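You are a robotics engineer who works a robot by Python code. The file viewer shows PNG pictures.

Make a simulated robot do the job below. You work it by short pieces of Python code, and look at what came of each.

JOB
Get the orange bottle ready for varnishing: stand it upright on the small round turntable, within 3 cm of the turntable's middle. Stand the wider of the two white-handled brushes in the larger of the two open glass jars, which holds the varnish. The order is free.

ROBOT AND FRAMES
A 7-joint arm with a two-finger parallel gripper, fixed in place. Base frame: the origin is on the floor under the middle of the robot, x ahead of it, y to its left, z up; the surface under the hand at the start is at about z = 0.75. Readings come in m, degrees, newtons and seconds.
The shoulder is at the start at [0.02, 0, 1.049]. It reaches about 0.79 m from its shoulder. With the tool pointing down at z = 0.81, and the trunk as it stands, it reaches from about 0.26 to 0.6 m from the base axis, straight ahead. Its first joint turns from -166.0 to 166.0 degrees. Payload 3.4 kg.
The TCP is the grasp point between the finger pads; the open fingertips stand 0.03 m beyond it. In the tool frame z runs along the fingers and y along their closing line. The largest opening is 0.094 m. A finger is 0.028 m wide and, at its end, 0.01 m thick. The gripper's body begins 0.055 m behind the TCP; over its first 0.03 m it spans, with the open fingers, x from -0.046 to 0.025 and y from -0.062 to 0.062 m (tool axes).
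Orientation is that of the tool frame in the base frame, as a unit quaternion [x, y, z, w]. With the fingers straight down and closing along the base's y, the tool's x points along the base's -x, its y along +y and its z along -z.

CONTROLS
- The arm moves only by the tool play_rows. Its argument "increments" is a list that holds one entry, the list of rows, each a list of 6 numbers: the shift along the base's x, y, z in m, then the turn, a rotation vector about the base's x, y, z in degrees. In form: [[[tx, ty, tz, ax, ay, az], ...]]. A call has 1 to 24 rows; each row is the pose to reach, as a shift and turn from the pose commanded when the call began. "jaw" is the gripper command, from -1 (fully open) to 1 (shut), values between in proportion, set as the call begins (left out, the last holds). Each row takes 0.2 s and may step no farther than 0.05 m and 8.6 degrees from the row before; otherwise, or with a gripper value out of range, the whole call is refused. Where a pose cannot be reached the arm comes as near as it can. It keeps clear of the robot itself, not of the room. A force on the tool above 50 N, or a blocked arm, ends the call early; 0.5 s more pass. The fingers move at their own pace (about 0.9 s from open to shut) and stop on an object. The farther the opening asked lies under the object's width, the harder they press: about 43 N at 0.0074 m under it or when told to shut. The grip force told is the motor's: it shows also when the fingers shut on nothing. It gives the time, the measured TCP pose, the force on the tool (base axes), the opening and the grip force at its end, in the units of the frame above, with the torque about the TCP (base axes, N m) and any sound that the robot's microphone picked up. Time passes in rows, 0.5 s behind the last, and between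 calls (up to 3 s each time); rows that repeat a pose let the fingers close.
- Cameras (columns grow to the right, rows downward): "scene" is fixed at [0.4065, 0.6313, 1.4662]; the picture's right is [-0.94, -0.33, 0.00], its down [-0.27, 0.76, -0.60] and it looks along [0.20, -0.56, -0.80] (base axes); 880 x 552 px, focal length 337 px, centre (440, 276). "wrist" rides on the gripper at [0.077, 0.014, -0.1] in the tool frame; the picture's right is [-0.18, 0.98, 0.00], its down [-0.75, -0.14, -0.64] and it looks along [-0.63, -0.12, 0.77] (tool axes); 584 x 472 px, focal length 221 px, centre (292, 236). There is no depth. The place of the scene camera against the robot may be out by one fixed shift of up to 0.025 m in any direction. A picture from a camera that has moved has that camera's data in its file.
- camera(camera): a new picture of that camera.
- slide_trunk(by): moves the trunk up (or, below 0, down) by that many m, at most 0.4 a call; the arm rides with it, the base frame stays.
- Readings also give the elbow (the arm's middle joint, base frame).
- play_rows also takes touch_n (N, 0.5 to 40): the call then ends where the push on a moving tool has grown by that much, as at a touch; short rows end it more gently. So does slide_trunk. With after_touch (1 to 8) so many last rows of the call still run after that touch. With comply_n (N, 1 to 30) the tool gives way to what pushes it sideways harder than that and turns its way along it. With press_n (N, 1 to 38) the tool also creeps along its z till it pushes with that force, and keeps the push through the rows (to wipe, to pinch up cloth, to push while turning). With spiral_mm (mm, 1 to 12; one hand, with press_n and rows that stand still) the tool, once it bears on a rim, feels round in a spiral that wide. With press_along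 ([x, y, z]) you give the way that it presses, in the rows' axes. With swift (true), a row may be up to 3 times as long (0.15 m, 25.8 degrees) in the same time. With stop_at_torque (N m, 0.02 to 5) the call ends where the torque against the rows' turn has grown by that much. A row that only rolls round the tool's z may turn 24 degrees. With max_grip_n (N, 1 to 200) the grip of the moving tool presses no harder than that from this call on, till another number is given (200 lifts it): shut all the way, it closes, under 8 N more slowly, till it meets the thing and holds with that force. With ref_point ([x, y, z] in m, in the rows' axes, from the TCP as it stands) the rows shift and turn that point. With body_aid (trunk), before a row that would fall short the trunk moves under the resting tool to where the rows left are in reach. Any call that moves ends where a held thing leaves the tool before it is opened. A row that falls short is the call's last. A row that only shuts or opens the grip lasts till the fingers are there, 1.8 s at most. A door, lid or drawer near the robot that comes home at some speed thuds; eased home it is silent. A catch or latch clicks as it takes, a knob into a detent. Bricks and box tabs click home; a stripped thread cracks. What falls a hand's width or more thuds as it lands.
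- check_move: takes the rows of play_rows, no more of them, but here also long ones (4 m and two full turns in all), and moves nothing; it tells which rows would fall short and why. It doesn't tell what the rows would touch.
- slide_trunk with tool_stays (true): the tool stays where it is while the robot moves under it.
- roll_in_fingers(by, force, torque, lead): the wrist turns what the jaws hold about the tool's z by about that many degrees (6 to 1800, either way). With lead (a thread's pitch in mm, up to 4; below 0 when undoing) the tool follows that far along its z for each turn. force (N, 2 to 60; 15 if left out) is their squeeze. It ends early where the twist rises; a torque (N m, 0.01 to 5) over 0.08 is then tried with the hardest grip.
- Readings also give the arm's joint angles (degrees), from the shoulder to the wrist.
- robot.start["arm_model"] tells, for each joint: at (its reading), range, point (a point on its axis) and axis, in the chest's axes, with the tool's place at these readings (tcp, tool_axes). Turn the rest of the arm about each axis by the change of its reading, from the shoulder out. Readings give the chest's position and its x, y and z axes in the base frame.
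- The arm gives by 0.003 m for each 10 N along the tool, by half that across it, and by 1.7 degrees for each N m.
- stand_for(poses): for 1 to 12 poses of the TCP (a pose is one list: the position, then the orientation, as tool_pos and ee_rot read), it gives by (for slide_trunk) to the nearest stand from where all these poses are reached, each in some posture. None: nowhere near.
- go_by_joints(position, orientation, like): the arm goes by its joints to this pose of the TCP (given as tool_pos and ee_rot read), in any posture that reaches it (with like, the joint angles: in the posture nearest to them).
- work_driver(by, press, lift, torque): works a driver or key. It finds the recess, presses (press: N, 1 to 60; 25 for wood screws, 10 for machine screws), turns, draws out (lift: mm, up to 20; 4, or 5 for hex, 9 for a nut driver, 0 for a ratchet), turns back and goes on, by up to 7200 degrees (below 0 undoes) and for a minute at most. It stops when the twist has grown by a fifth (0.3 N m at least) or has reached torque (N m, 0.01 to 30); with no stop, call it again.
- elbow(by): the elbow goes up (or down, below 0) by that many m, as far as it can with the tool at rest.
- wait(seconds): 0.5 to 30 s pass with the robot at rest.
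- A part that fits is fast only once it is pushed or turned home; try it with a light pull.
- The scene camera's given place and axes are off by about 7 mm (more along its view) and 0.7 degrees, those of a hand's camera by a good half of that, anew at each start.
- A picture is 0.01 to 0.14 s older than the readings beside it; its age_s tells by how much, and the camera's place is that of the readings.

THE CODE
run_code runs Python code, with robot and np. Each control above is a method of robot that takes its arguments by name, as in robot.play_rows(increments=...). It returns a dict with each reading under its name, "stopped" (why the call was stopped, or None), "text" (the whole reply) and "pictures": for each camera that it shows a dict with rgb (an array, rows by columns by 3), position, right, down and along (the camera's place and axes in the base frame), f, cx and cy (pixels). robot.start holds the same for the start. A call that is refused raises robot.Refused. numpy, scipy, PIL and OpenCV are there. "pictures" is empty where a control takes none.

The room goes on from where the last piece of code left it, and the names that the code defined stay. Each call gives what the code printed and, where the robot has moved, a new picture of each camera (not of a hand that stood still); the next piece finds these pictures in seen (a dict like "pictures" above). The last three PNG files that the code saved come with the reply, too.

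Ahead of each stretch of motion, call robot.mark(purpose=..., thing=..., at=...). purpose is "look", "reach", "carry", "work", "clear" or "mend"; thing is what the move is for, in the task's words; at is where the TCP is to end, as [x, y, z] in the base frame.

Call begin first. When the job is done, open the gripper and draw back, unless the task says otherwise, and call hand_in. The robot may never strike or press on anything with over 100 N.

Request:
begin()

```text
The code runs in /workdir/runs/start0.
time: 0.0
tool_pos: [0.2526, 0.1938, 1.1585]
ee_rot: [0.0, 1.0, -0.001, -0.001]
force: [-0.4, -0.4, -0.5]
wrist_torque: [0.0, 0.0, -0.01]
width: 0.0939
grasp_force: 0.1
joint angles: [-34.2, 1.3, 5.9, 97.7, 0.8, 81.1, 39.3]
elbow: [0.0515, 0.0281, 1.3701]
trunk travel left (down, up): [-0.168, 0.218]
chest position: [0.0017, 0.002, 1.0487]
chest axes: [[1.0, -0.0002, -0.0007], [0.0002, 1.0, -0.0012], [0.0007, 0.0012, 1.0]]
at 0 s; pictures: scene, wrist
```

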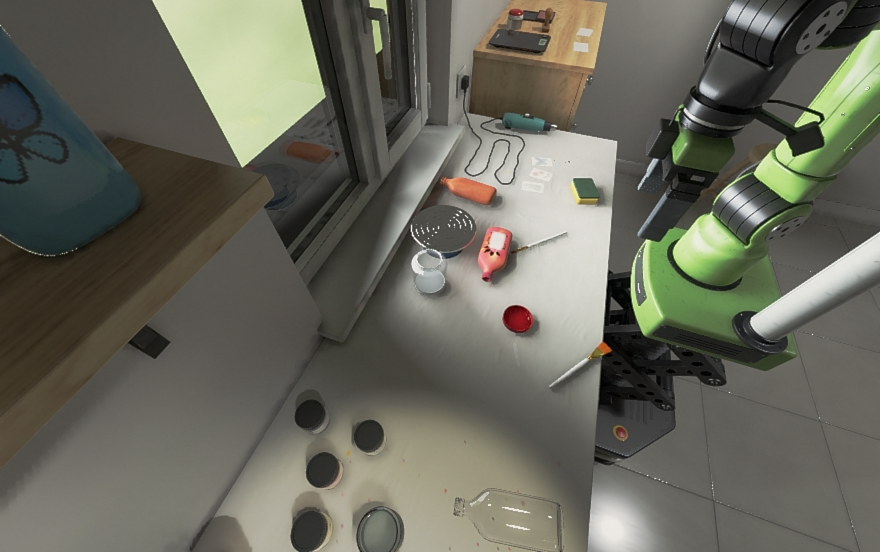

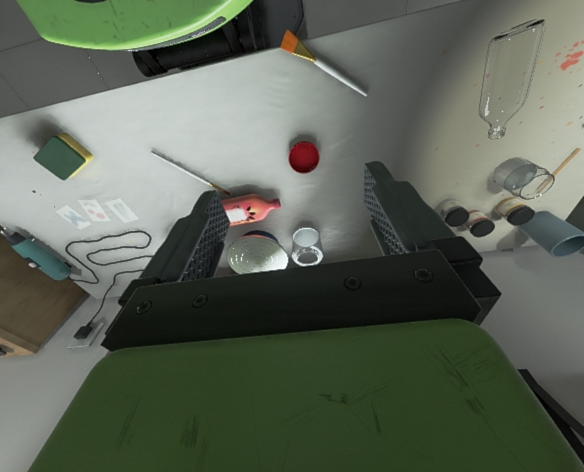

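```python
from PIL import Image
import pprint
s=robot.start
print({k:v for k,v in s.items() if k not in('pictures','text')})
P=s['pictures']
for k,p in P.items(): print(k,{a:b for a,b in p.items() if a!='rgb'})
def crop(p,box,sc,name):
    im=Image.fromarray(np.asarray(p['rgb']).astype(np.uint8)).crop(box)
    im=im.resize((int(im.width*sc),int(im.height*sc)),Image.BICUBIC); im.save(name)
crop(P['scene'],(390,150,630,400),4,'a.png')
crop(P['scene'],(270,380,600,552),3,'b.png')
crop(P['wrist'],(0,0,584,300),2.5,'c.png')
```

```text
{'stopped': None, 'time': 0.0, 'tool_pos': [0.2526, 0.1938, 1.1585], 'ee_rot': [0.0, 1.0, -0.001, -0.001], 'force': [-0.4, -0.4, -0.5], 'wrist_torque': [0.0, 0.0, -0.01], 'width': 0.0939, 'grasp_force': 0.1, 'joint angles': [-34.2, 1.3, 5.9, 97.7, 0.8, 81.1, 39.3], 'elbow': [0.0515, 0.0281, 1.3701], 'trunk travel left (down, up)': [-0.168, 0.218], 'chest position': [0.0017, 0.002, 1.0487], 'chest axes': [[1.0, -0.0002, -0.0007], [0.0002, 1.0, -0.0012], [0.0007, 0.0012, 1.0]], 'arm_model': {'at': [-34.16, 1.26, 5.86, 97.67, 0.78, 81.07, 39.27], 'range': [[-164.0, 164.0], [-84.0, 118.0], [-147.0, 147.0], [2.0, 147.0], [-84.0, 84.0], [-115.0, 115.0], [-172.0, 172.0]], 'point': [[0.0194, -0.0011, -0.1535], [0.0192, -0.0013, 0.0008], [0.0209, -0.0002, 0.0973], [0.0513, 0.0245, 0.3219], [0.1956, 0.1456, 0.3275], [0.2505, 0.1905, 0.3164], [0.2505, 0.1906, 0.2464]], 'axis': [[0.0007, 0.0012, -1.0], [-0.5614, 0.8275, 0.0006], [0.0175, 0.0112, 0.9998], [-0.643, 0.7659, 0.0027], [-0.1195, -0.0968, -0.9881], [-0.6327, 0.7744, 0.0006], [0.0007, 0.0014, -1.0]], 'slides': [False, False, False, False, False, False, False], 'tcp': [0.2506, 0.1908, 0.1114], 'tool_axes': [[-1.0, 0.0004, -0.0007], [0.0004, 1.0, 0.0014], [0.0007, 0.0014, -1.0]]}}
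scene {'position': array([0.4065, 0.6313, 1.4662]), 'right': array([-0.9436, -0.3311,  0.    ]), 'down': array([-0.2652,  0.7557, -0.5988]), 'along': array([ 0.1983, -0.565 , -0.8009]), 'f': 336.6, 'cx': 440.0, 'cy': 276.0, 'age_s': 0.103}
wrist {'position': array([0.173 , 0.2079, 1.256 ]), 'right': array([1.844e-01, 9.828e-01, 6.000e-04]), 'down': array([ 0.7541, -0.1418,  0.6413]), 'along': array([ 0.6303, -0.1178, -0.7673]), 'f': 221.3, 'cx': 292.0, 'cy': 236.0, 'age_s': 0.105}
at 0 s; pictures: a.png, b.png, c.png
```

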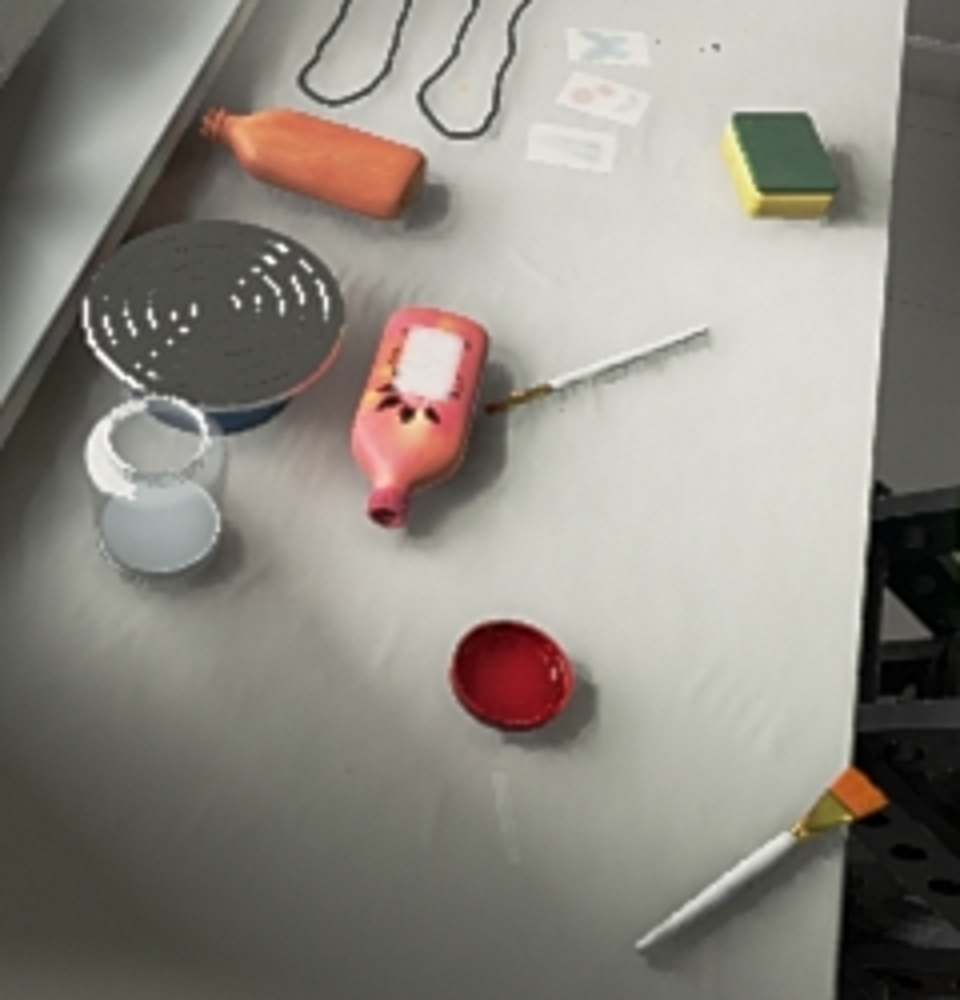

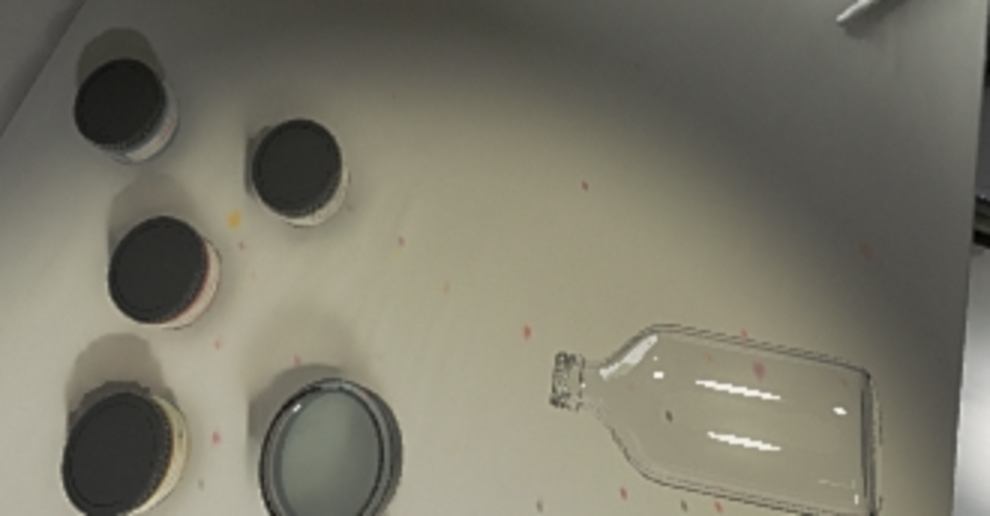

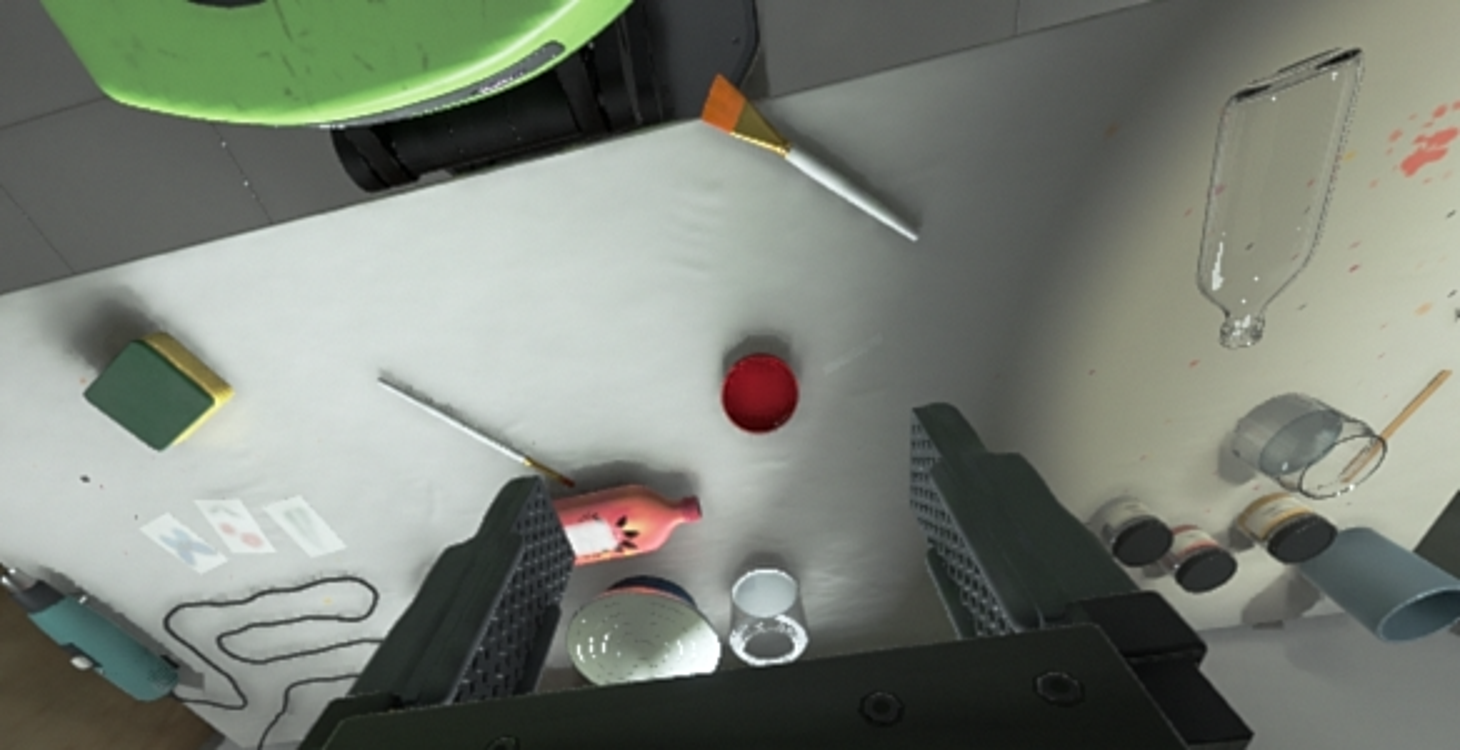

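```python
def ray(p,u,v):
    d=np.array(p['along'])+np.array(p['right'])*(u-p['cx'])/p['f']+np.array(p['down'])*(v-p['cy'])/p['f']
    return np.array(p['position']),d/np.linalg.norm(d)
def onz(p,u,v,z):
    o,d=ray(p,u,v); return o+d*(z-o[2])/d[2]
def proj(p,X):
    X=np.array(X)-np.array(p['position']); z=X@np.array(p['along'])
    return np.stack([p['cx']+p['f']*(X@np.array(p['right']))/z,p['cy']+p['f']*(X@np.array(p['down']))/z],-1)
def tri(*obs):
    A=np.zeros((3,3));b=np.zeros(3);R=[]
    for p,u,v in obs:
        o,d=ray(p,u,v);M=np.eye(3)-np.outer(d,d);A+=M;b+=M@o;R.append((o,M))
    X=np.linalg.solve(A,b); return X.round(4),[round(float(np.linalg.norm(M@(X-o))),4) for o,M in R]
S0=P['scene'];W0=P['wrist']
sa=lambda x,y:(S0,390+x/4,150+y/4)
sb=lambda x,y:(S0,270+x/3,380+y/3)
wc=lambda x,y:(W0,x/2.5,y/2.5)
pairs={'wide end':(sa(638,948),wc(917,239)),'wide ferrule':(sa(797,833),wc(787,152)),
'thin end':(sa(708,329),wc(379,377)),'thin tip':(sa(487,410),wc(573,484)),
'redlid':(sa(512,673),wc(760,393)),'pink mouth':(sa(386,514),wc(700,510)),
'jar1 top':(sa(158,438),wc(768,640)),'jar1 liq':(sa(160,525),wc(765,594)),
'tt':(sa(213,315),wc(643,640)),'clear mouth':(sb(555,380),wc(1240,345)),
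'pot1':(sb(297,168),wc(1143,541)),'pot2':(sb(157,269),wc(1205,570)),'pot3':(sb(117,452),wc(1301,540)),'pot0':(sb(120,104),wc(1143,541)),
'jar2top':(sb(325,460),wc(1343,465)),'jar2liq':(sb(330,450),wc(1300,443)),
'bristle1':(sa(853,767),wc(720,74)),'bristle2':(sa(889,801),wc(720,74)),
'card':(sa(606,45),wc(184,541)),'card2':(sa(604,98),wc(236,526)),'card3':(sa(572,146),wc(305,526))}
for k,v in pairs.items(): print(k,*tri(*v))
crop(W0,(420,130,584,270),6,'a.png')
crop(W0,(200,180,350,290),6,'b.png')
crop(S0,(400,165,520,305),8,'c.png')
```

```text
wide end [0.2657 0.3344 0.7627] [0.003, 0.003]
wide ferrule [0.1947 0.2436 0.7679] [0.002, 0.002]
thin end [ 0.2844 -0.1295  0.7635] [0.0044, 0.0044]
thin tip [ 0.4178 -0.0011  0.7627] [0.0052, 0.0052]
redlid [0.36   0.1983 0.7668] [0.0049, 0.0049]
pink mouth [0.4592 0.1217 0.782 ] [0.0048, 0.0048]
jar1 top [0.5929 0.166  0.8475] [0.0089, 0.0089]
jar1 liq [0.5938 0.1681 0.7674] [0.0057, 0.0057]
tt [0.6096 0.0188 0.8038] [0.0088, 0.0088]
clear mouth [0.3895 0.5972 0.7737] [0.0028, 0.0028]
pot1 [0.5666 0.552  0.8019] [0.0069, 0.0069]
pot2 [0.6184 0.6266 0.8014] [0.0069, 0.0069]
pot3 [0.5939 0.7064 0.802 ] [0.0066, 0.0066]
pot0 [0.6508 0.5726 0.7719] [0.0561, 0.0561]
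jar2top [0.4863 0.671  0.8332] [0.0056, 0.0056]
jar2liq [0.4895 0.6699 0.7886] [0.0079, 0.0079]
bristle1 [0.1589 0.201  0.7743] [0.0141, 0.0141]
bristle2 [0.1472 0.2059 0.7657] [0.0019, 0.0019]
card [ 0.4095 -0.4569  0.7544] [0.0069, 0.0069]
card2 [ 0.3993 -0.3761  0.76  ] [0.0051, 0.0051]
card3 [ 0.4133 -0.3033  0.7604] [0.0055, 0.0055]
at 0 s; pictures: a.png, b.png, c.png
```

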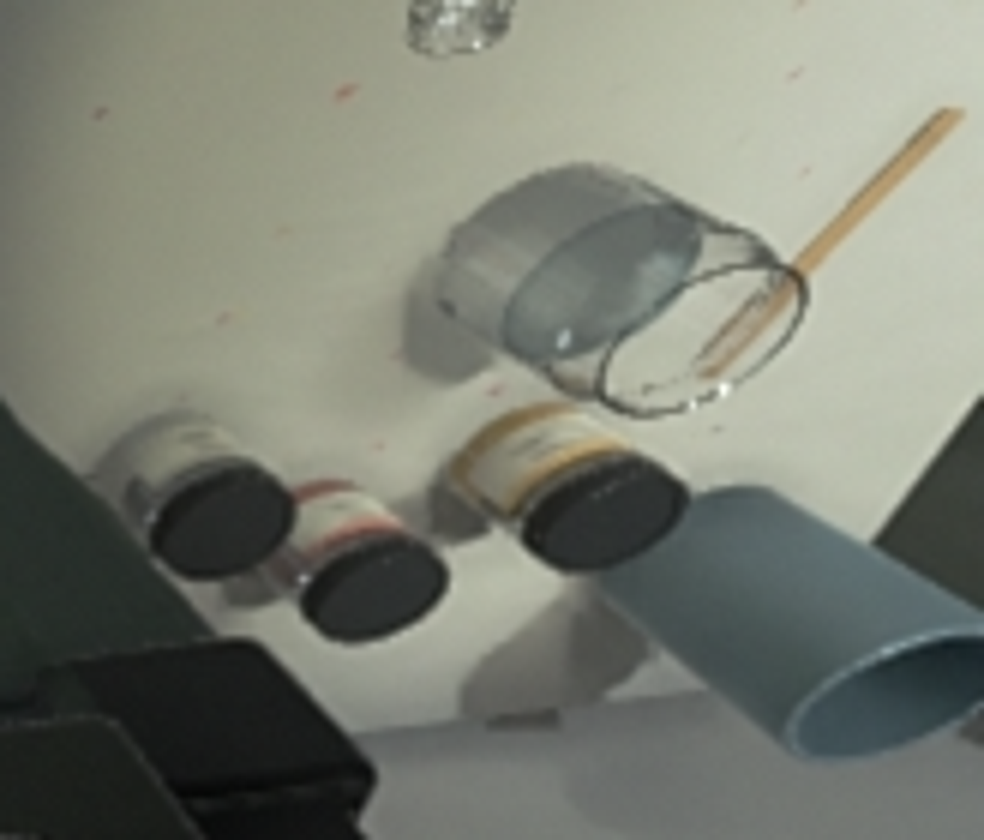

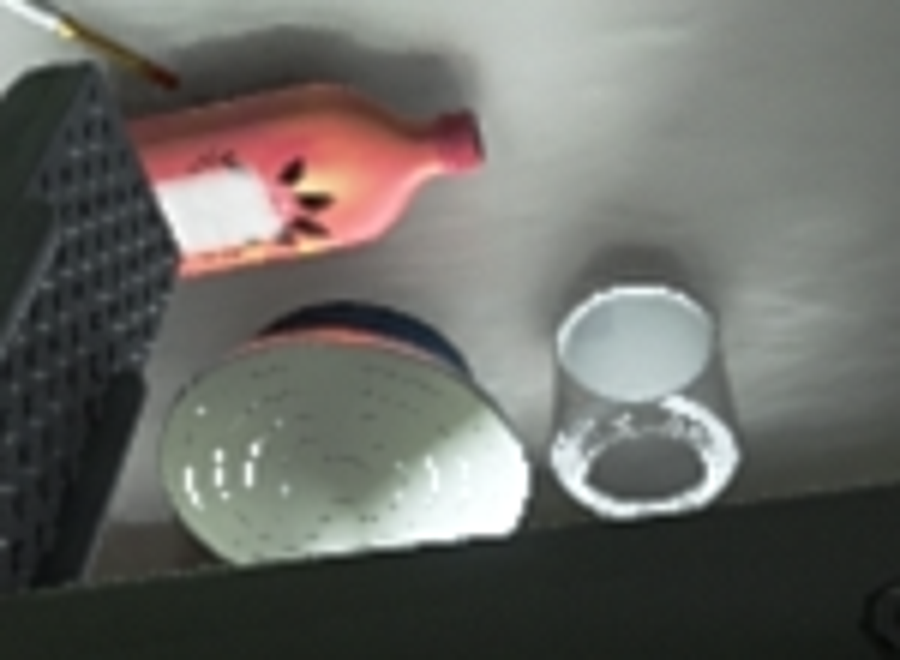

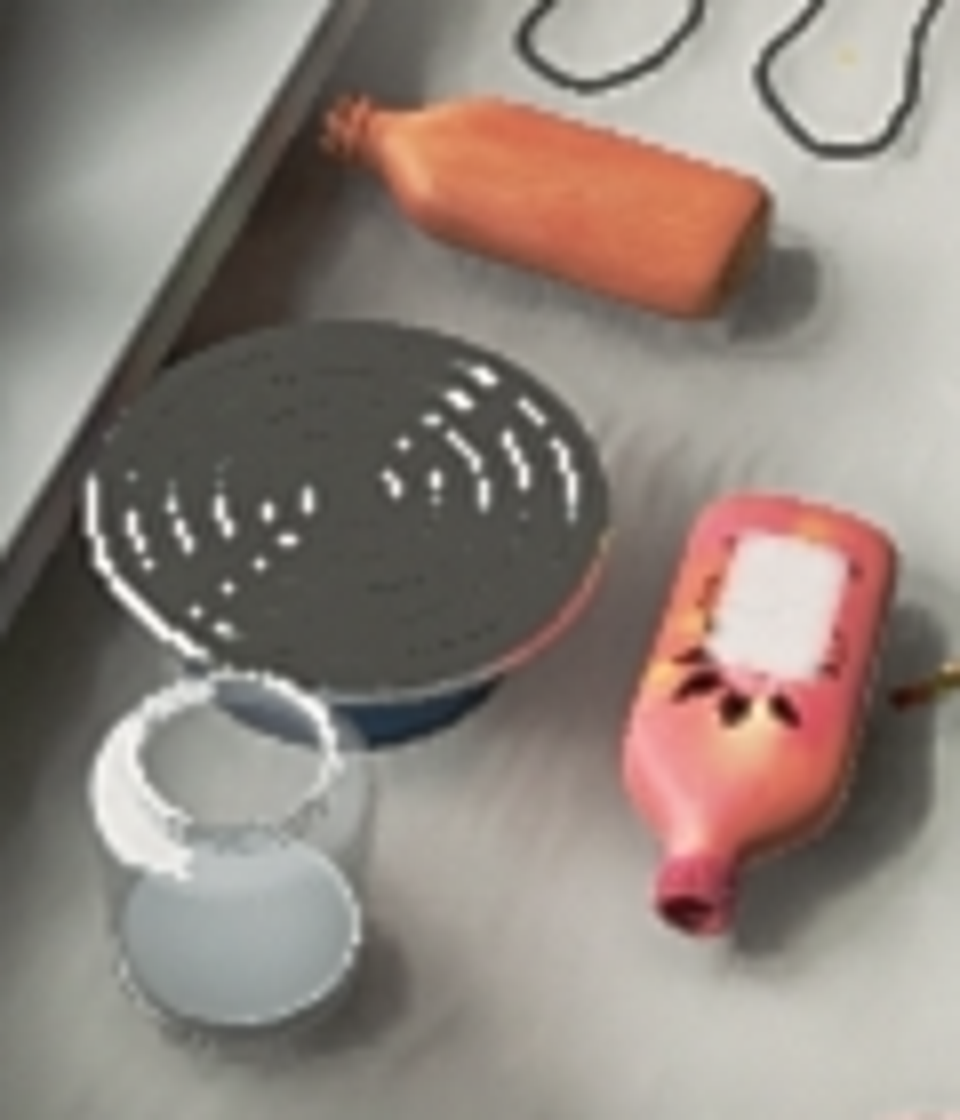

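```python
sc=lambda x,y:(S0,400+x/8,165+y/8)
for n,(x,y),z in [('mouth',(328,122),.772),('base top far',(765,185),.785),('base top near',(705,295),.785),('base low near',(712,318),.76),('shoulder far',(480,97),.78),('shoulder near low',(420,228),.76),('tt L',(85,500),.80),('tt R',(610,510),.80),('tt far',(345,318),.80),('tt near',(350,692),.80)]:
    print(n,onz(*sc(x,y),z).round(3))
for z in (.78,.80,.82,.85):
    print(z,[onz(S0,u,v,z).round(3) for u,v in [(343,343),(463,127),(318,335),(425,124)]])
print('table edge',[onz(S0,u,v,.75).round(3) for u,v in [(617,141),(589,550),(320,345),(195,545)]])
print('table edge w',[onz(W0,u,v,.75).round(3) for u,v in [(0,118),(280,48),(460,1)]])
crop(S0,(620,60,860,260),4.5,'a.png')
crop(W0,(265,20,385,110),9,'b.png')
crop(S0,(535,330,625,400),11,'c.png')
```

```text
mouth [ 0.705 -0.228  0.772]
base top far [ 0.524 -0.232  0.785]
base top near [ 0.531 -0.162  0.785]
base low near [ 0.529 -0.179  0.76 ]
shoulder far [ 0.648 -0.254  0.78 ]
shoulder near low [ 0.653 -0.192  0.76 ]
tt L [0.704 0.03  0.8  ]
tt R [ 0.531 -0.026  0.8  ]
tt far [ 0.649 -0.088  0.8  ]
tt near [0.589 0.083 0.8  ]
0.78 [array([0.718, 0.393, 0.78 ]), array([ 0.728, -0.55 ,  0.78 ]), array([0.781, 0.395, 0.78 ]), array([ 0.872, -0.522,  0.78 ])]
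0.8 [array([0.709, 0.4  , 0.8  ]), array([ 0.719, -0.515,  0.8  ]), array([0.77 , 0.401, 0.8  ]), array([ 0.859, -0.488,  0.8  ])]
0.82 [array([0.7  , 0.407, 0.82 ]), array([ 0.709, -0.481,  0.82 ]), array([0.759, 0.408, 0.82 ]), array([ 0.845, -0.455,  0.82 ])]
0.85 [array([0.686, 0.418, 0.85 ]), array([ 0.695, -0.429,  0.85 ]), array([0.742, 0.419, 0.85 ]), array([ 0.825, -0.404,  0.85 ])]
table edge [array([ 0.162, -0.7  ,  0.75 ]), array([0.165, 0.578, 0.75 ]), array([0.779, 0.405, 0.75 ]), array([0.783, 0.788, 0.75 ])]
table edge w [array([ 0.166, -0.402,  0.75 ]), array([0.165, 0.188, 0.75 ]), array([0.162, 0.48 , 0.75 ])]
at 0 s; pictures: a.png, b.png, c.png
```

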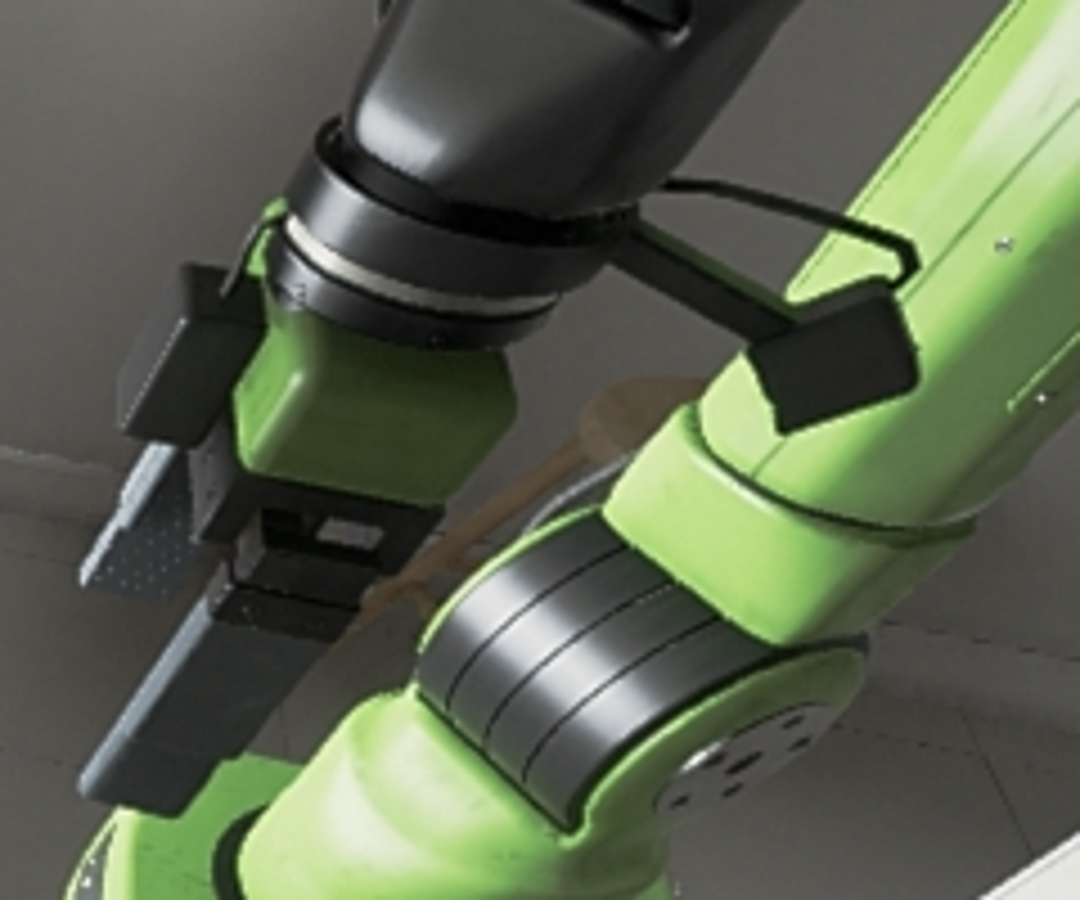

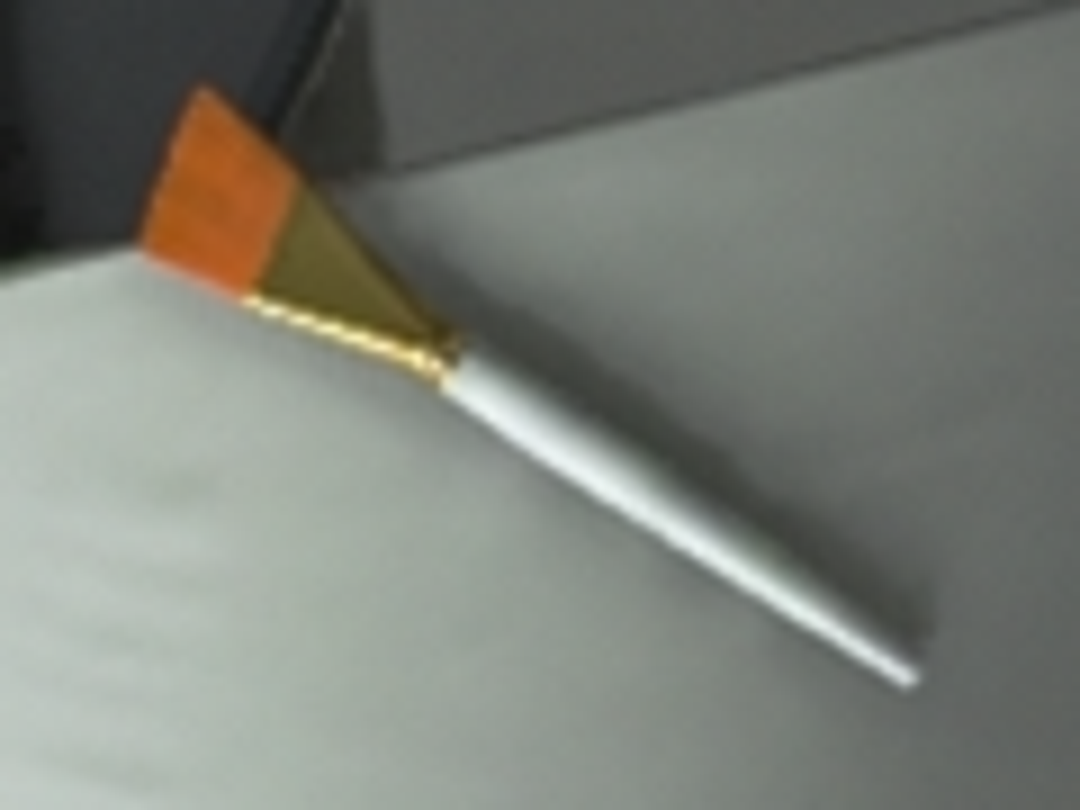

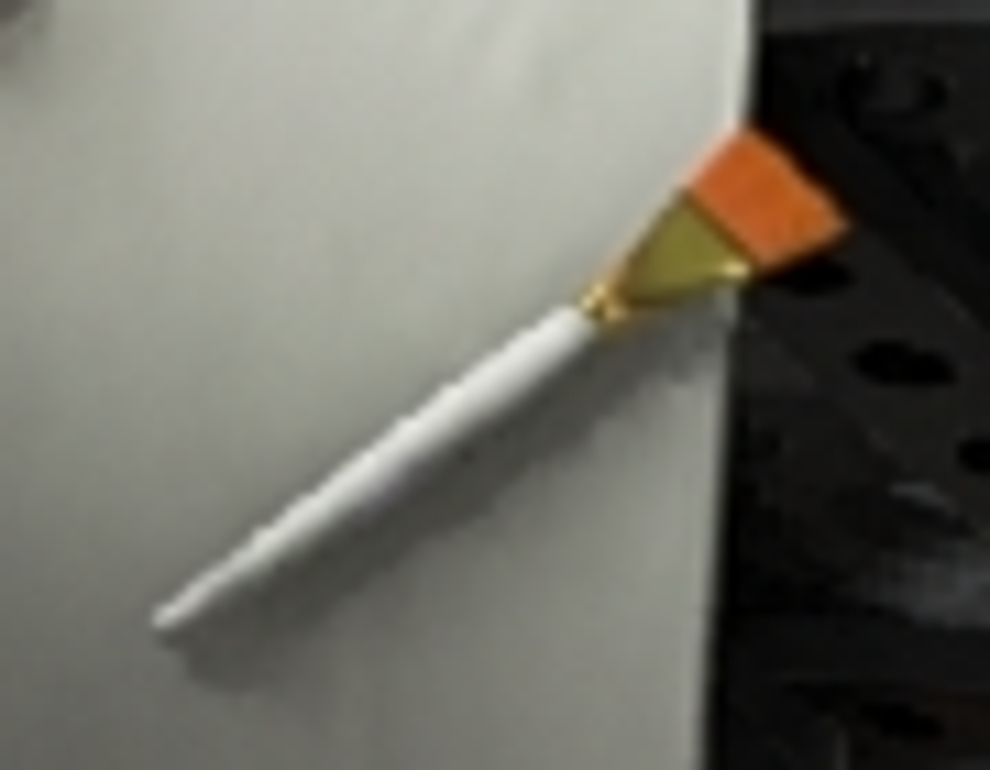

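```python
from scipy.spatial.transform import Rotation as Ro, Slerp, RotationSpline
from scipy.interpolate import CubicSpline, PchipInterpolator
Z=np.array([0,0,1.])
def frame(yaw,pitch,roll=0):
    # pitch: 90 = straight down, 0 = level pointing along yaw, >90 = leaning back toward the robot
    u=np.array([np.cos(np.radians(yaw)),np.sin(np.radians(yaw)),0]);p=np.radians(pitch)
    z=u*np.cos(p)-Z*np.sin(p); y=np.cross(Z,u); x=np.cross(y,z)
    return Ro.from_matrix(np.c_[x,y,z])*Ro.from_euler('z',roll,degrees=True)
last=robot.start
def cur(): return np.array(last['tool_pos']),Ro.from_quat(last['ee_rot'])
def show(r):
    print({k:r[k] for k in r if k not in('pictures','text','chest axes','arm_model')})
def rel(poses,base=None):
    p0,R0=base or cur()
    return [[*map(float,np.array(p)-p0),*map(float,(R*R0.inv()).as_rotvec(degrees=True))] for p,R in poses]
def path(way,vs=0.04,vr=7.5,nmin=3,base=None,ramp=0.25):
    p0,R0=base or cur()
    ps=np.array([p0]+[np.array(w[0],float) for w in way]);Rs=Ro.concatenate([R0]+[w[1] for w in way])
    d=[max(np.linalg.norm(ps[i+1]-ps[i])/vs,np.degrees((Rs[i+1]*Rs[i].inv()).magnitude())/vr,1e-3) for i in range(len(way))]
    t=np.r_[0,np.cumsum(d)]
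    fp=PchipInterpolator(t,ps); fr=Slerp(t,Rs)
    tt=np.linspace(0,t[-1],600);pp=fp(tt);rr=fr(tt)
    ds=np.maximum(np.linalg.norm(np.diff(pp,axis=0),axis=1)/vs,np.degrees((rr[1:]*rr[:-1].inv()).magnitude())/vr)+1e-9
    sl=np.r_[0,np.cumsum(ds)]
    n=max(nmin,int(np.ceil(sl[-1]+2)))
    w=np.minimum(1,np.minimum(np.arange(1,n+1),np.arange(n,0,-1))/3.)
    q=np.cumsum(w)/w.sum()*sl[-1]
    tq=np.clip(np.interp(q,sl,tt),0,t[-1])
    return [(fp(x),fr(x)) for x in tq]
def play(poses,**kw):
    global last
    assert len(poses)<=24,len(poses)
    r=robot.play_rows(increments=[rel(poses)],**kw); last=r; show(r); return r
jaw=lambda w:float(1-2*w/0.094)
wb=lambda x,y:(W0,265+x/9,20+y/9); sbb=lambda x,y:(S0,535+x/11,330+y/11)
for n,a,b in [('end',(917,684),(155,623)),('fer',(457,372),(582,317)),('b1',(137,250),(745,125)),('b2',(203,84),(850,224))]:
    print(n,tri(wb(*a),sbb(*b)),onz(*wb(*a),.757).round(4),onz(*sbb(*b),.757).round(4))
E=onz(*wb(917,684),.757);F=onz(*wb(457,372),.757);u=(E-F)/np.linalg.norm(E-F);yawb=np.degrees(np.arctan2(u[1],u[0]));print(yawb)
Rg=frame(yawb,110);G=E-0.052*u
pg=G-0.03*Rg.apply([0,0,1]);pre=pg-0.09*Rg.apply([0,0,1])
print(pg,pre)
Rj=frame(18,20);pj=np.array([.593,.166,.888])-0.03*Rj.apply([0,0,1])
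print(robot.check_move(increments=[rel([(pre,Rg),(pg,Rg),(pg+[0.02,0.02,.15],Rg),(pj+[0,0,.13],Rj),(pj,Rj)])])['text'])
for pit in (90,100,110,115,120):
    Rb=frame(-9,pit);Rt=frame(10,pit-90)
    print(pit,robot.stand_for(poses=[[.60,-.215,.782,*Rb.as_quat()],[.60,-.215,.9,*Rb.as_quat()],[.60,.015,.88,*Rt.as_quat()]])['text'])
```

```text
end (array([0.2665, 0.3343, 0.7633]), [0.0033, 0.0033]) [0.2647 0.3375 0.757 ] [0.2681 0.33   0.757 ]
fer (array([0.1963, 0.2451, 0.7659]), [0.0025, 0.0025]) [0.1945 0.247  0.757 ] [0.1959 0.239  0.757 ]
b1 (array([0.167 , 0.1882, 0.7619]), [0.0022, 0.0022]) [0.1651 0.1891 0.757 ] [0.1673 0.1841 0.757 ]
b2 (array([0.1467, 0.2052, 0.7643]), [0.0018, 0.0018]) [0.1446 0.206  0.757 ] [0.1457 0.2    0.757 ]
52.18174654573353
[0.23915668 0.30448129 0.78519078] [0.25803081 0.32879768 0.86976311]
every row is in reach
90 by: None
100 by: None
110 by: None
115 by: None
120 by: None
at 0 s; pictures: scene, wrist
```

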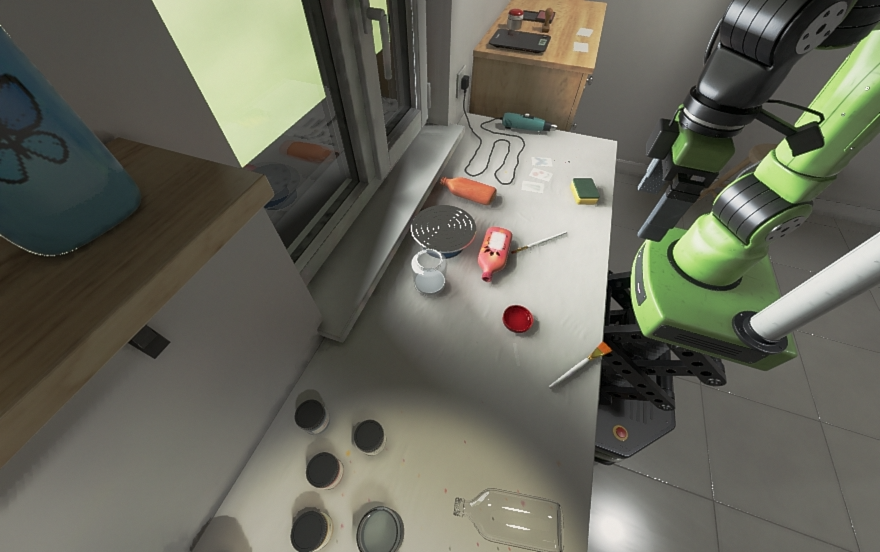

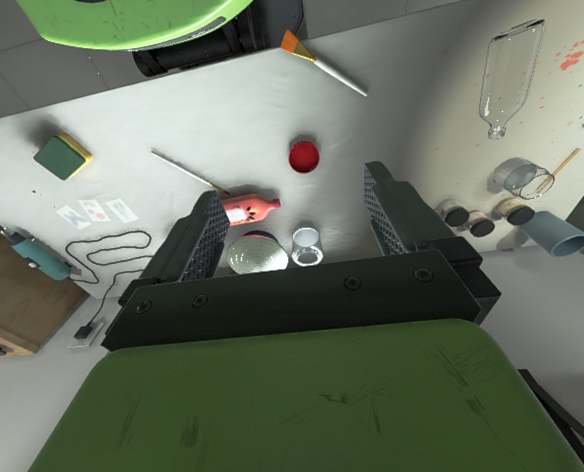

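```python
AM=robot.start['arm_model'];q0=np.array(AM['at']);PT=np.array(AM['point']);AX=np.array(AM['axis']);AX/=np.linalg.norm(AX,axis=1)[:,None];RG=np.array(AM['range'])
def fk(q,chest=(0.0017,0.002,1.0487),allp=False):
    R=np.eye(3);t=np.zeros(3);pts=[]
    for i in range(7):
        pts.append(R@PT[i]+t+chest)
        Ri=Ro.from_rotvec(AX[i]*np.radians(q[i]-q0[i])).as_matrix()
        t=R@(PT[i]-Ri@PT[i])+t;R=R@Ri
    p=R@np.array(AM['tcp'])+t+chest;Rt=Ro.from_matrix(R@np.array(AM['tool_axes']).T)
    return (p,Rt,np.array(pts)) if allp else (p,Rt)
from scipy.optimize import least_squares
def ik(p,R,qs,chest=(0.0017,0.002,1.0487),w=2e-5):
    def f(q):
        a,B=fk(q,chest);return np.r_[a-p,0.2*(B*R.inv()).as_rotvec(),w*(q-qs)]
    r=least_squares(f,np.clip(qs,RG[:,0]+.1,RG[:,1]-.1),bounds=(RG[:,0],RG[:,1]));return r.x,np.linalg.norm(r.fun[:6])
for pit,x in [(90,.55),(90,.56),(85,.57),(85,.58),(80,.585),(80,.595),(75,.60),(75,.61),(70,.62)]:
    Rb=frame(-9,pit,180);p=np.array([x,-.2-(x-.525)*.16,.782])
    q,e=ik(p,Rb,np.array([20,70,0,30,0,70,160.]))
    print(pit,x,robot.stand_for(poses=[[*p,*Rb.as_quat()]])['text'],q.round(0),round(e,4))
for yw in (-20,0,20,35,50,65):
    Rt=frame(yw,-12,180);p=np.array([.605,.01,.875])
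    for j7 in (160,-160):
        q,e=ik(p,Rt,np.array([10,70,0,90,0,-70,j7*1.]))
        print(yw,q.round(0),round(e,4),fk(q,allp=True)[2][3].round(3))
```

```text
90 0.55 by: None [ 21.  80.   2.  37.   4.  63. 165.] 0.0
90 0.56 by: None [ 21.  85.   1.  24.   3.  70. 166.] 0.0
85 0.57 by: None [ 21.  81.   3.  35.   3.  59. 165.] 0.0
85 0.58 by: None [ 21.  89.   1.  17.   1.  70. 167.] 0.0001
80 0.585 by: None [ 22.  80.   4.  37.   2.  53. 165.] 0.0
80 0.595 by: None [ 21.  86.   3.  24.   2.  61. 165.] 0.0
75 0.6 by: None [ 22.  80.   4.  39.   2.  47. 166.] 0.0
75 0.61 by: None [ 22.  85.   4.  27.   2.  53. 165.] 0.0
70 0.62 by: None [ 22.  82.   5.  35.   1.  43. 166.] 0.0
-20 [  13.   86.   34.   91.   -4. -101.  141.] 0.0 [ 0.34  -0.055  1.041]
-20 [  15.   97.   62.   82.   69. -105. -172.] 0.0001 [ 0.335 -0.053  0.995]
0 [ -1.  78.  -2.  96. -10. -96. 172.] 0.0 [0.343 0.005 1.084]
0 [   2.   78.    8.   96.   15.  -96. -172.] 0.0 [ 0.343 -0.004  1.082]
20 [ -17.   95.  -58.   84.  -65. -104.  172.] 0.0001 [0.335 0.066 1.004]
20 [ -14.   85.  -31.   92.    5. -101. -143.] 0.0 [0.338 0.064 1.047]
35 [ -10.  107.  -83.   63.  -84. -114.  172.] 0.0012 [0.329 0.023 0.951]
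35 [ -15.   94.  -48.   82.    4. -107. -127.] 0.0 [0.336 0.06  1.002]
50 [ 21. 105. -40.  14. -84. -58. 158.] 0.0 [ 0.297 -0.126  0.938]
50 [ -10.  102.  -60.   66.    1. -112. -119.] 0.0 [0.333 0.026 0.967]
65 [ 18. 104. -71.  10. -79. -84. 172.] 0.0306 [ 0.305 -0.124  0.959]
65 [   2.  108.  -73.   37.   -5. -110. -117.] 0.0 [ 0.323 -0.044  0.942]
at 0 s; pictures: scene, wrist
```

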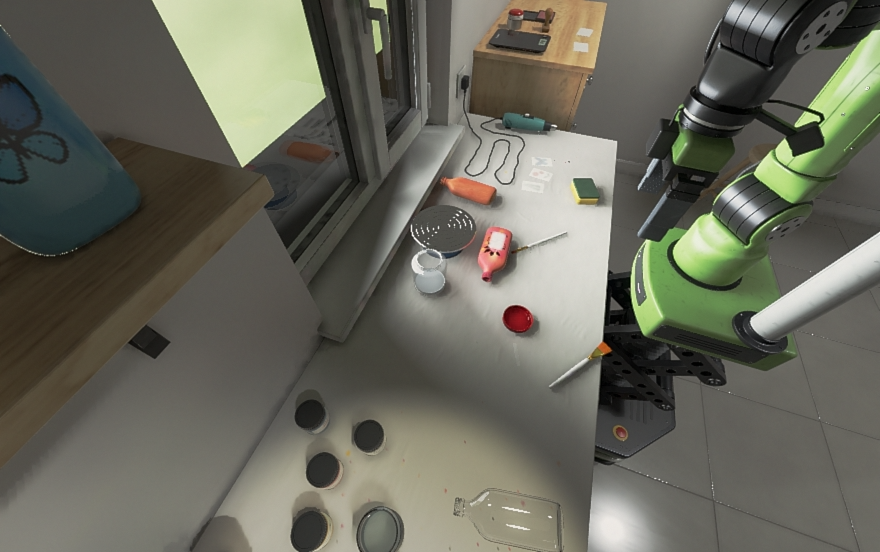

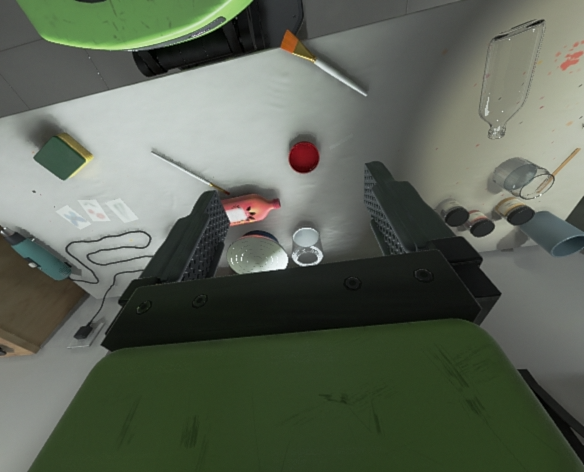

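```python
for roll in (0,180):
  for pit,x in [(90,.53),(90,.55),(85,.57),(80,.585),(80,.595),(75,.59),(75,.60),(70,.60),(60,.60)]:
    Rb=frame(-9,pit,roll);p=np.array([x,-.2-(x-.525)*.16,.782])
    way=[([.40,0,1.0],frame(0,90,roll/2)),([.45,-.18,.95],frame(-9,80,roll)),(p,Rb)]
    r=robot.check_move(increments=[rel(way)])
    print(roll,pit,x,r['text'],'|',robot.stand_for(poses=[[*p,*Rb.as_quat()]])['text'])
```

```text
0 90 0.53 every row is in reach | by: 0.0
0 90 0.55 every row is in reach | by: None
0 85 0.57 every row is in reach | by: None
0 80 0.585 every row is in reach | by: None
0 80 0.595 every row is in reach | by: None
0 75 0.59 every row is in reach | by: None
0 75 0.6 every row is in reach | by: None
0 70 0.6 every row is in reach | by: -0.1
0 60 0.6 every row is in reach | by: -0.1
180 90 0.53 every row is in reach | by: 0.0
180 90 0.55 every row is in reach | by: None
180 85 0.57 every row is in reach | by: None
180 80 0.585 every row is in reach | by: None
180 80 0.595 every row is in reach | by: None
180 75 0.59 every row is in reach | by: None
180 75 0.6 every row is in reach | by: None
180 70 0.6 every row is in reach | by: -0.1
180 60 0.6 every row is in reach | by: -0.1
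at 0 s; pictures: scene, wrist
```

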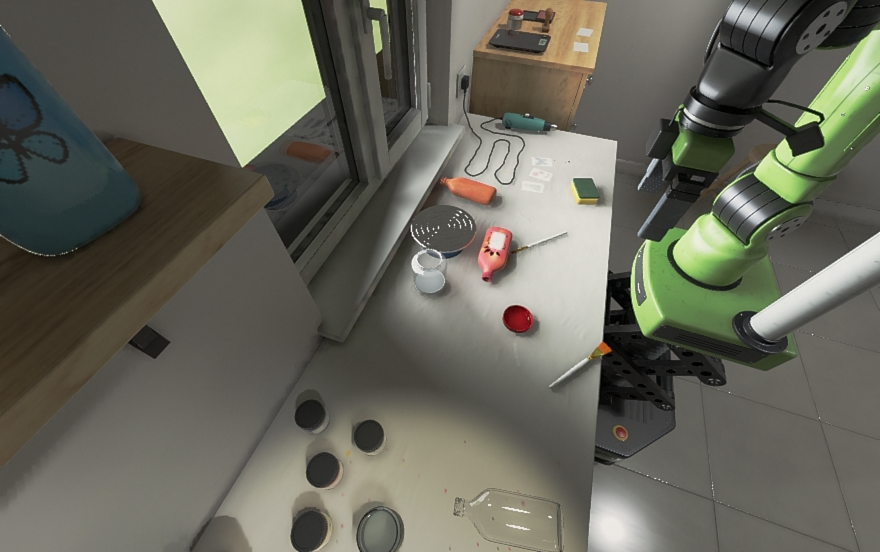

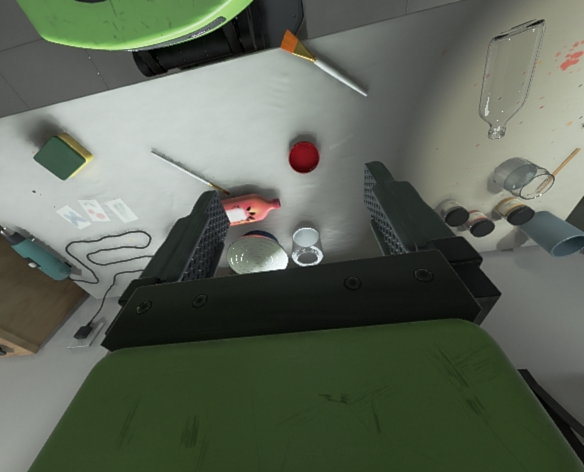

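```python
robot.mark(purpose="reach",thing="wider white-handled brush",at=[float(v) for v in pg])
pre=pg-0.07*Rg.apply([0,0,1])
r=play(path([(pre,Rg)]),jaw=jaw(0.04))
```

```text
{'stopped': None, 'time': 3.4, 'tool_pos': [0.2526, 0.321, 0.8538], 'ee_rot': [-0.433, 0.885, -0.076, -0.155], 'force': [0.2, 0.4, 0.3], 'wrist_torque': [0.0, 0.01, 0.02], 'width': 0.0397, 'grasp_force': 0.2, 'joint angles': [-52.3, 51.3, 3.0, 88.9, 3.0, 59.4, 0.1], 'elbow': [0.1846, 0.2171, 1.2225], "joints allow a turn about the tool's z of": [210.0, -210.0], 'trunk travel left (down, up)': [-0.168, 0.218], 'chest position': [0.002, 0.0015, 1.0486]}
at 3 s; pictures: scene, wrist
```

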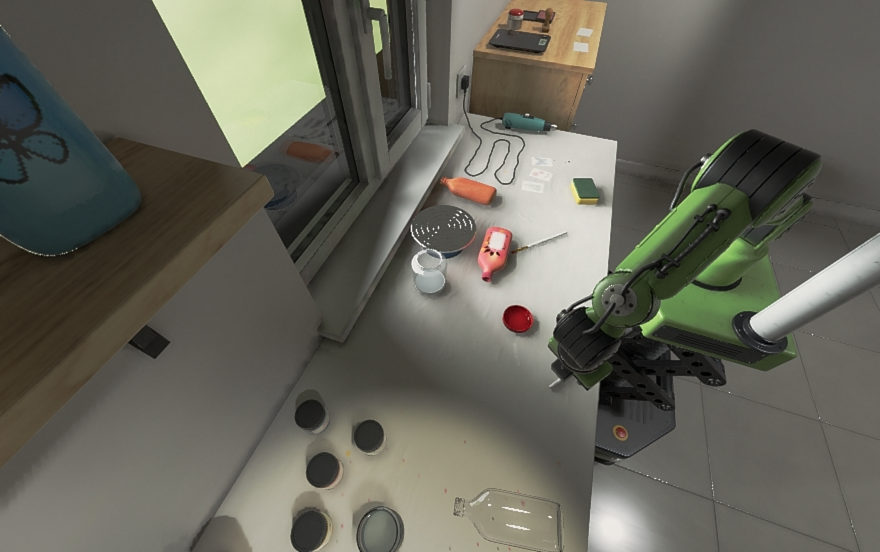

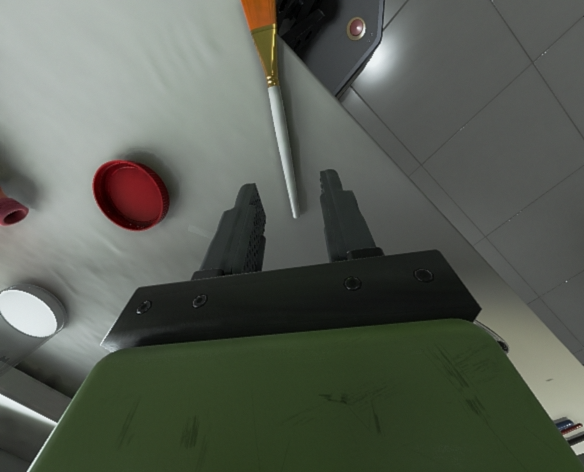

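```python
W1=seen['wrist'];S1=seen['scene'];L1=last
print({a:b for a,b in W1.items() if a!='rgb'})
crop(W1,(210,0,370,240),4.5,'a.png')
crop(W1,(0,140,200,360),4.5,'b.png')
p,R=cur()
for sy in (-1,1):
    for sx in(-1,1): print(sy,sx,proj(W1,p+R.apply([sx*.014,sy*.0198,.03])).round(1))
print(tri((W1,296,218),wb(917,684)),tri((W1,272.5,86),wb(457,372)))
```

```text
{'position': array([0.2175, 0.2994, 0.9715]), 'right': array([-0.6692,  0.7404, -0.0638]), 'down': array([0.6802, 0.6449, 0.3484]), 'along': array([ 0.2991,  0.1897, -0.9352]), 'f': 221.3, 'cx': 292.0, 'cy': 236.0, 'age_s': 0.12}
-1 -1 [268.5 223.3]
-1 1 [257.5 188.6]
1 -1 [323.7 214.8]
1 1 [319.4 177.9]
(array([0.2559, 0.3245, 0.8086]), [0.0008, 0.0008]) (array([0.1967, 0.2453, 0.766 ]), [0.0028, 0.0028])
at 3 s; pictures: a.png, b.png
```

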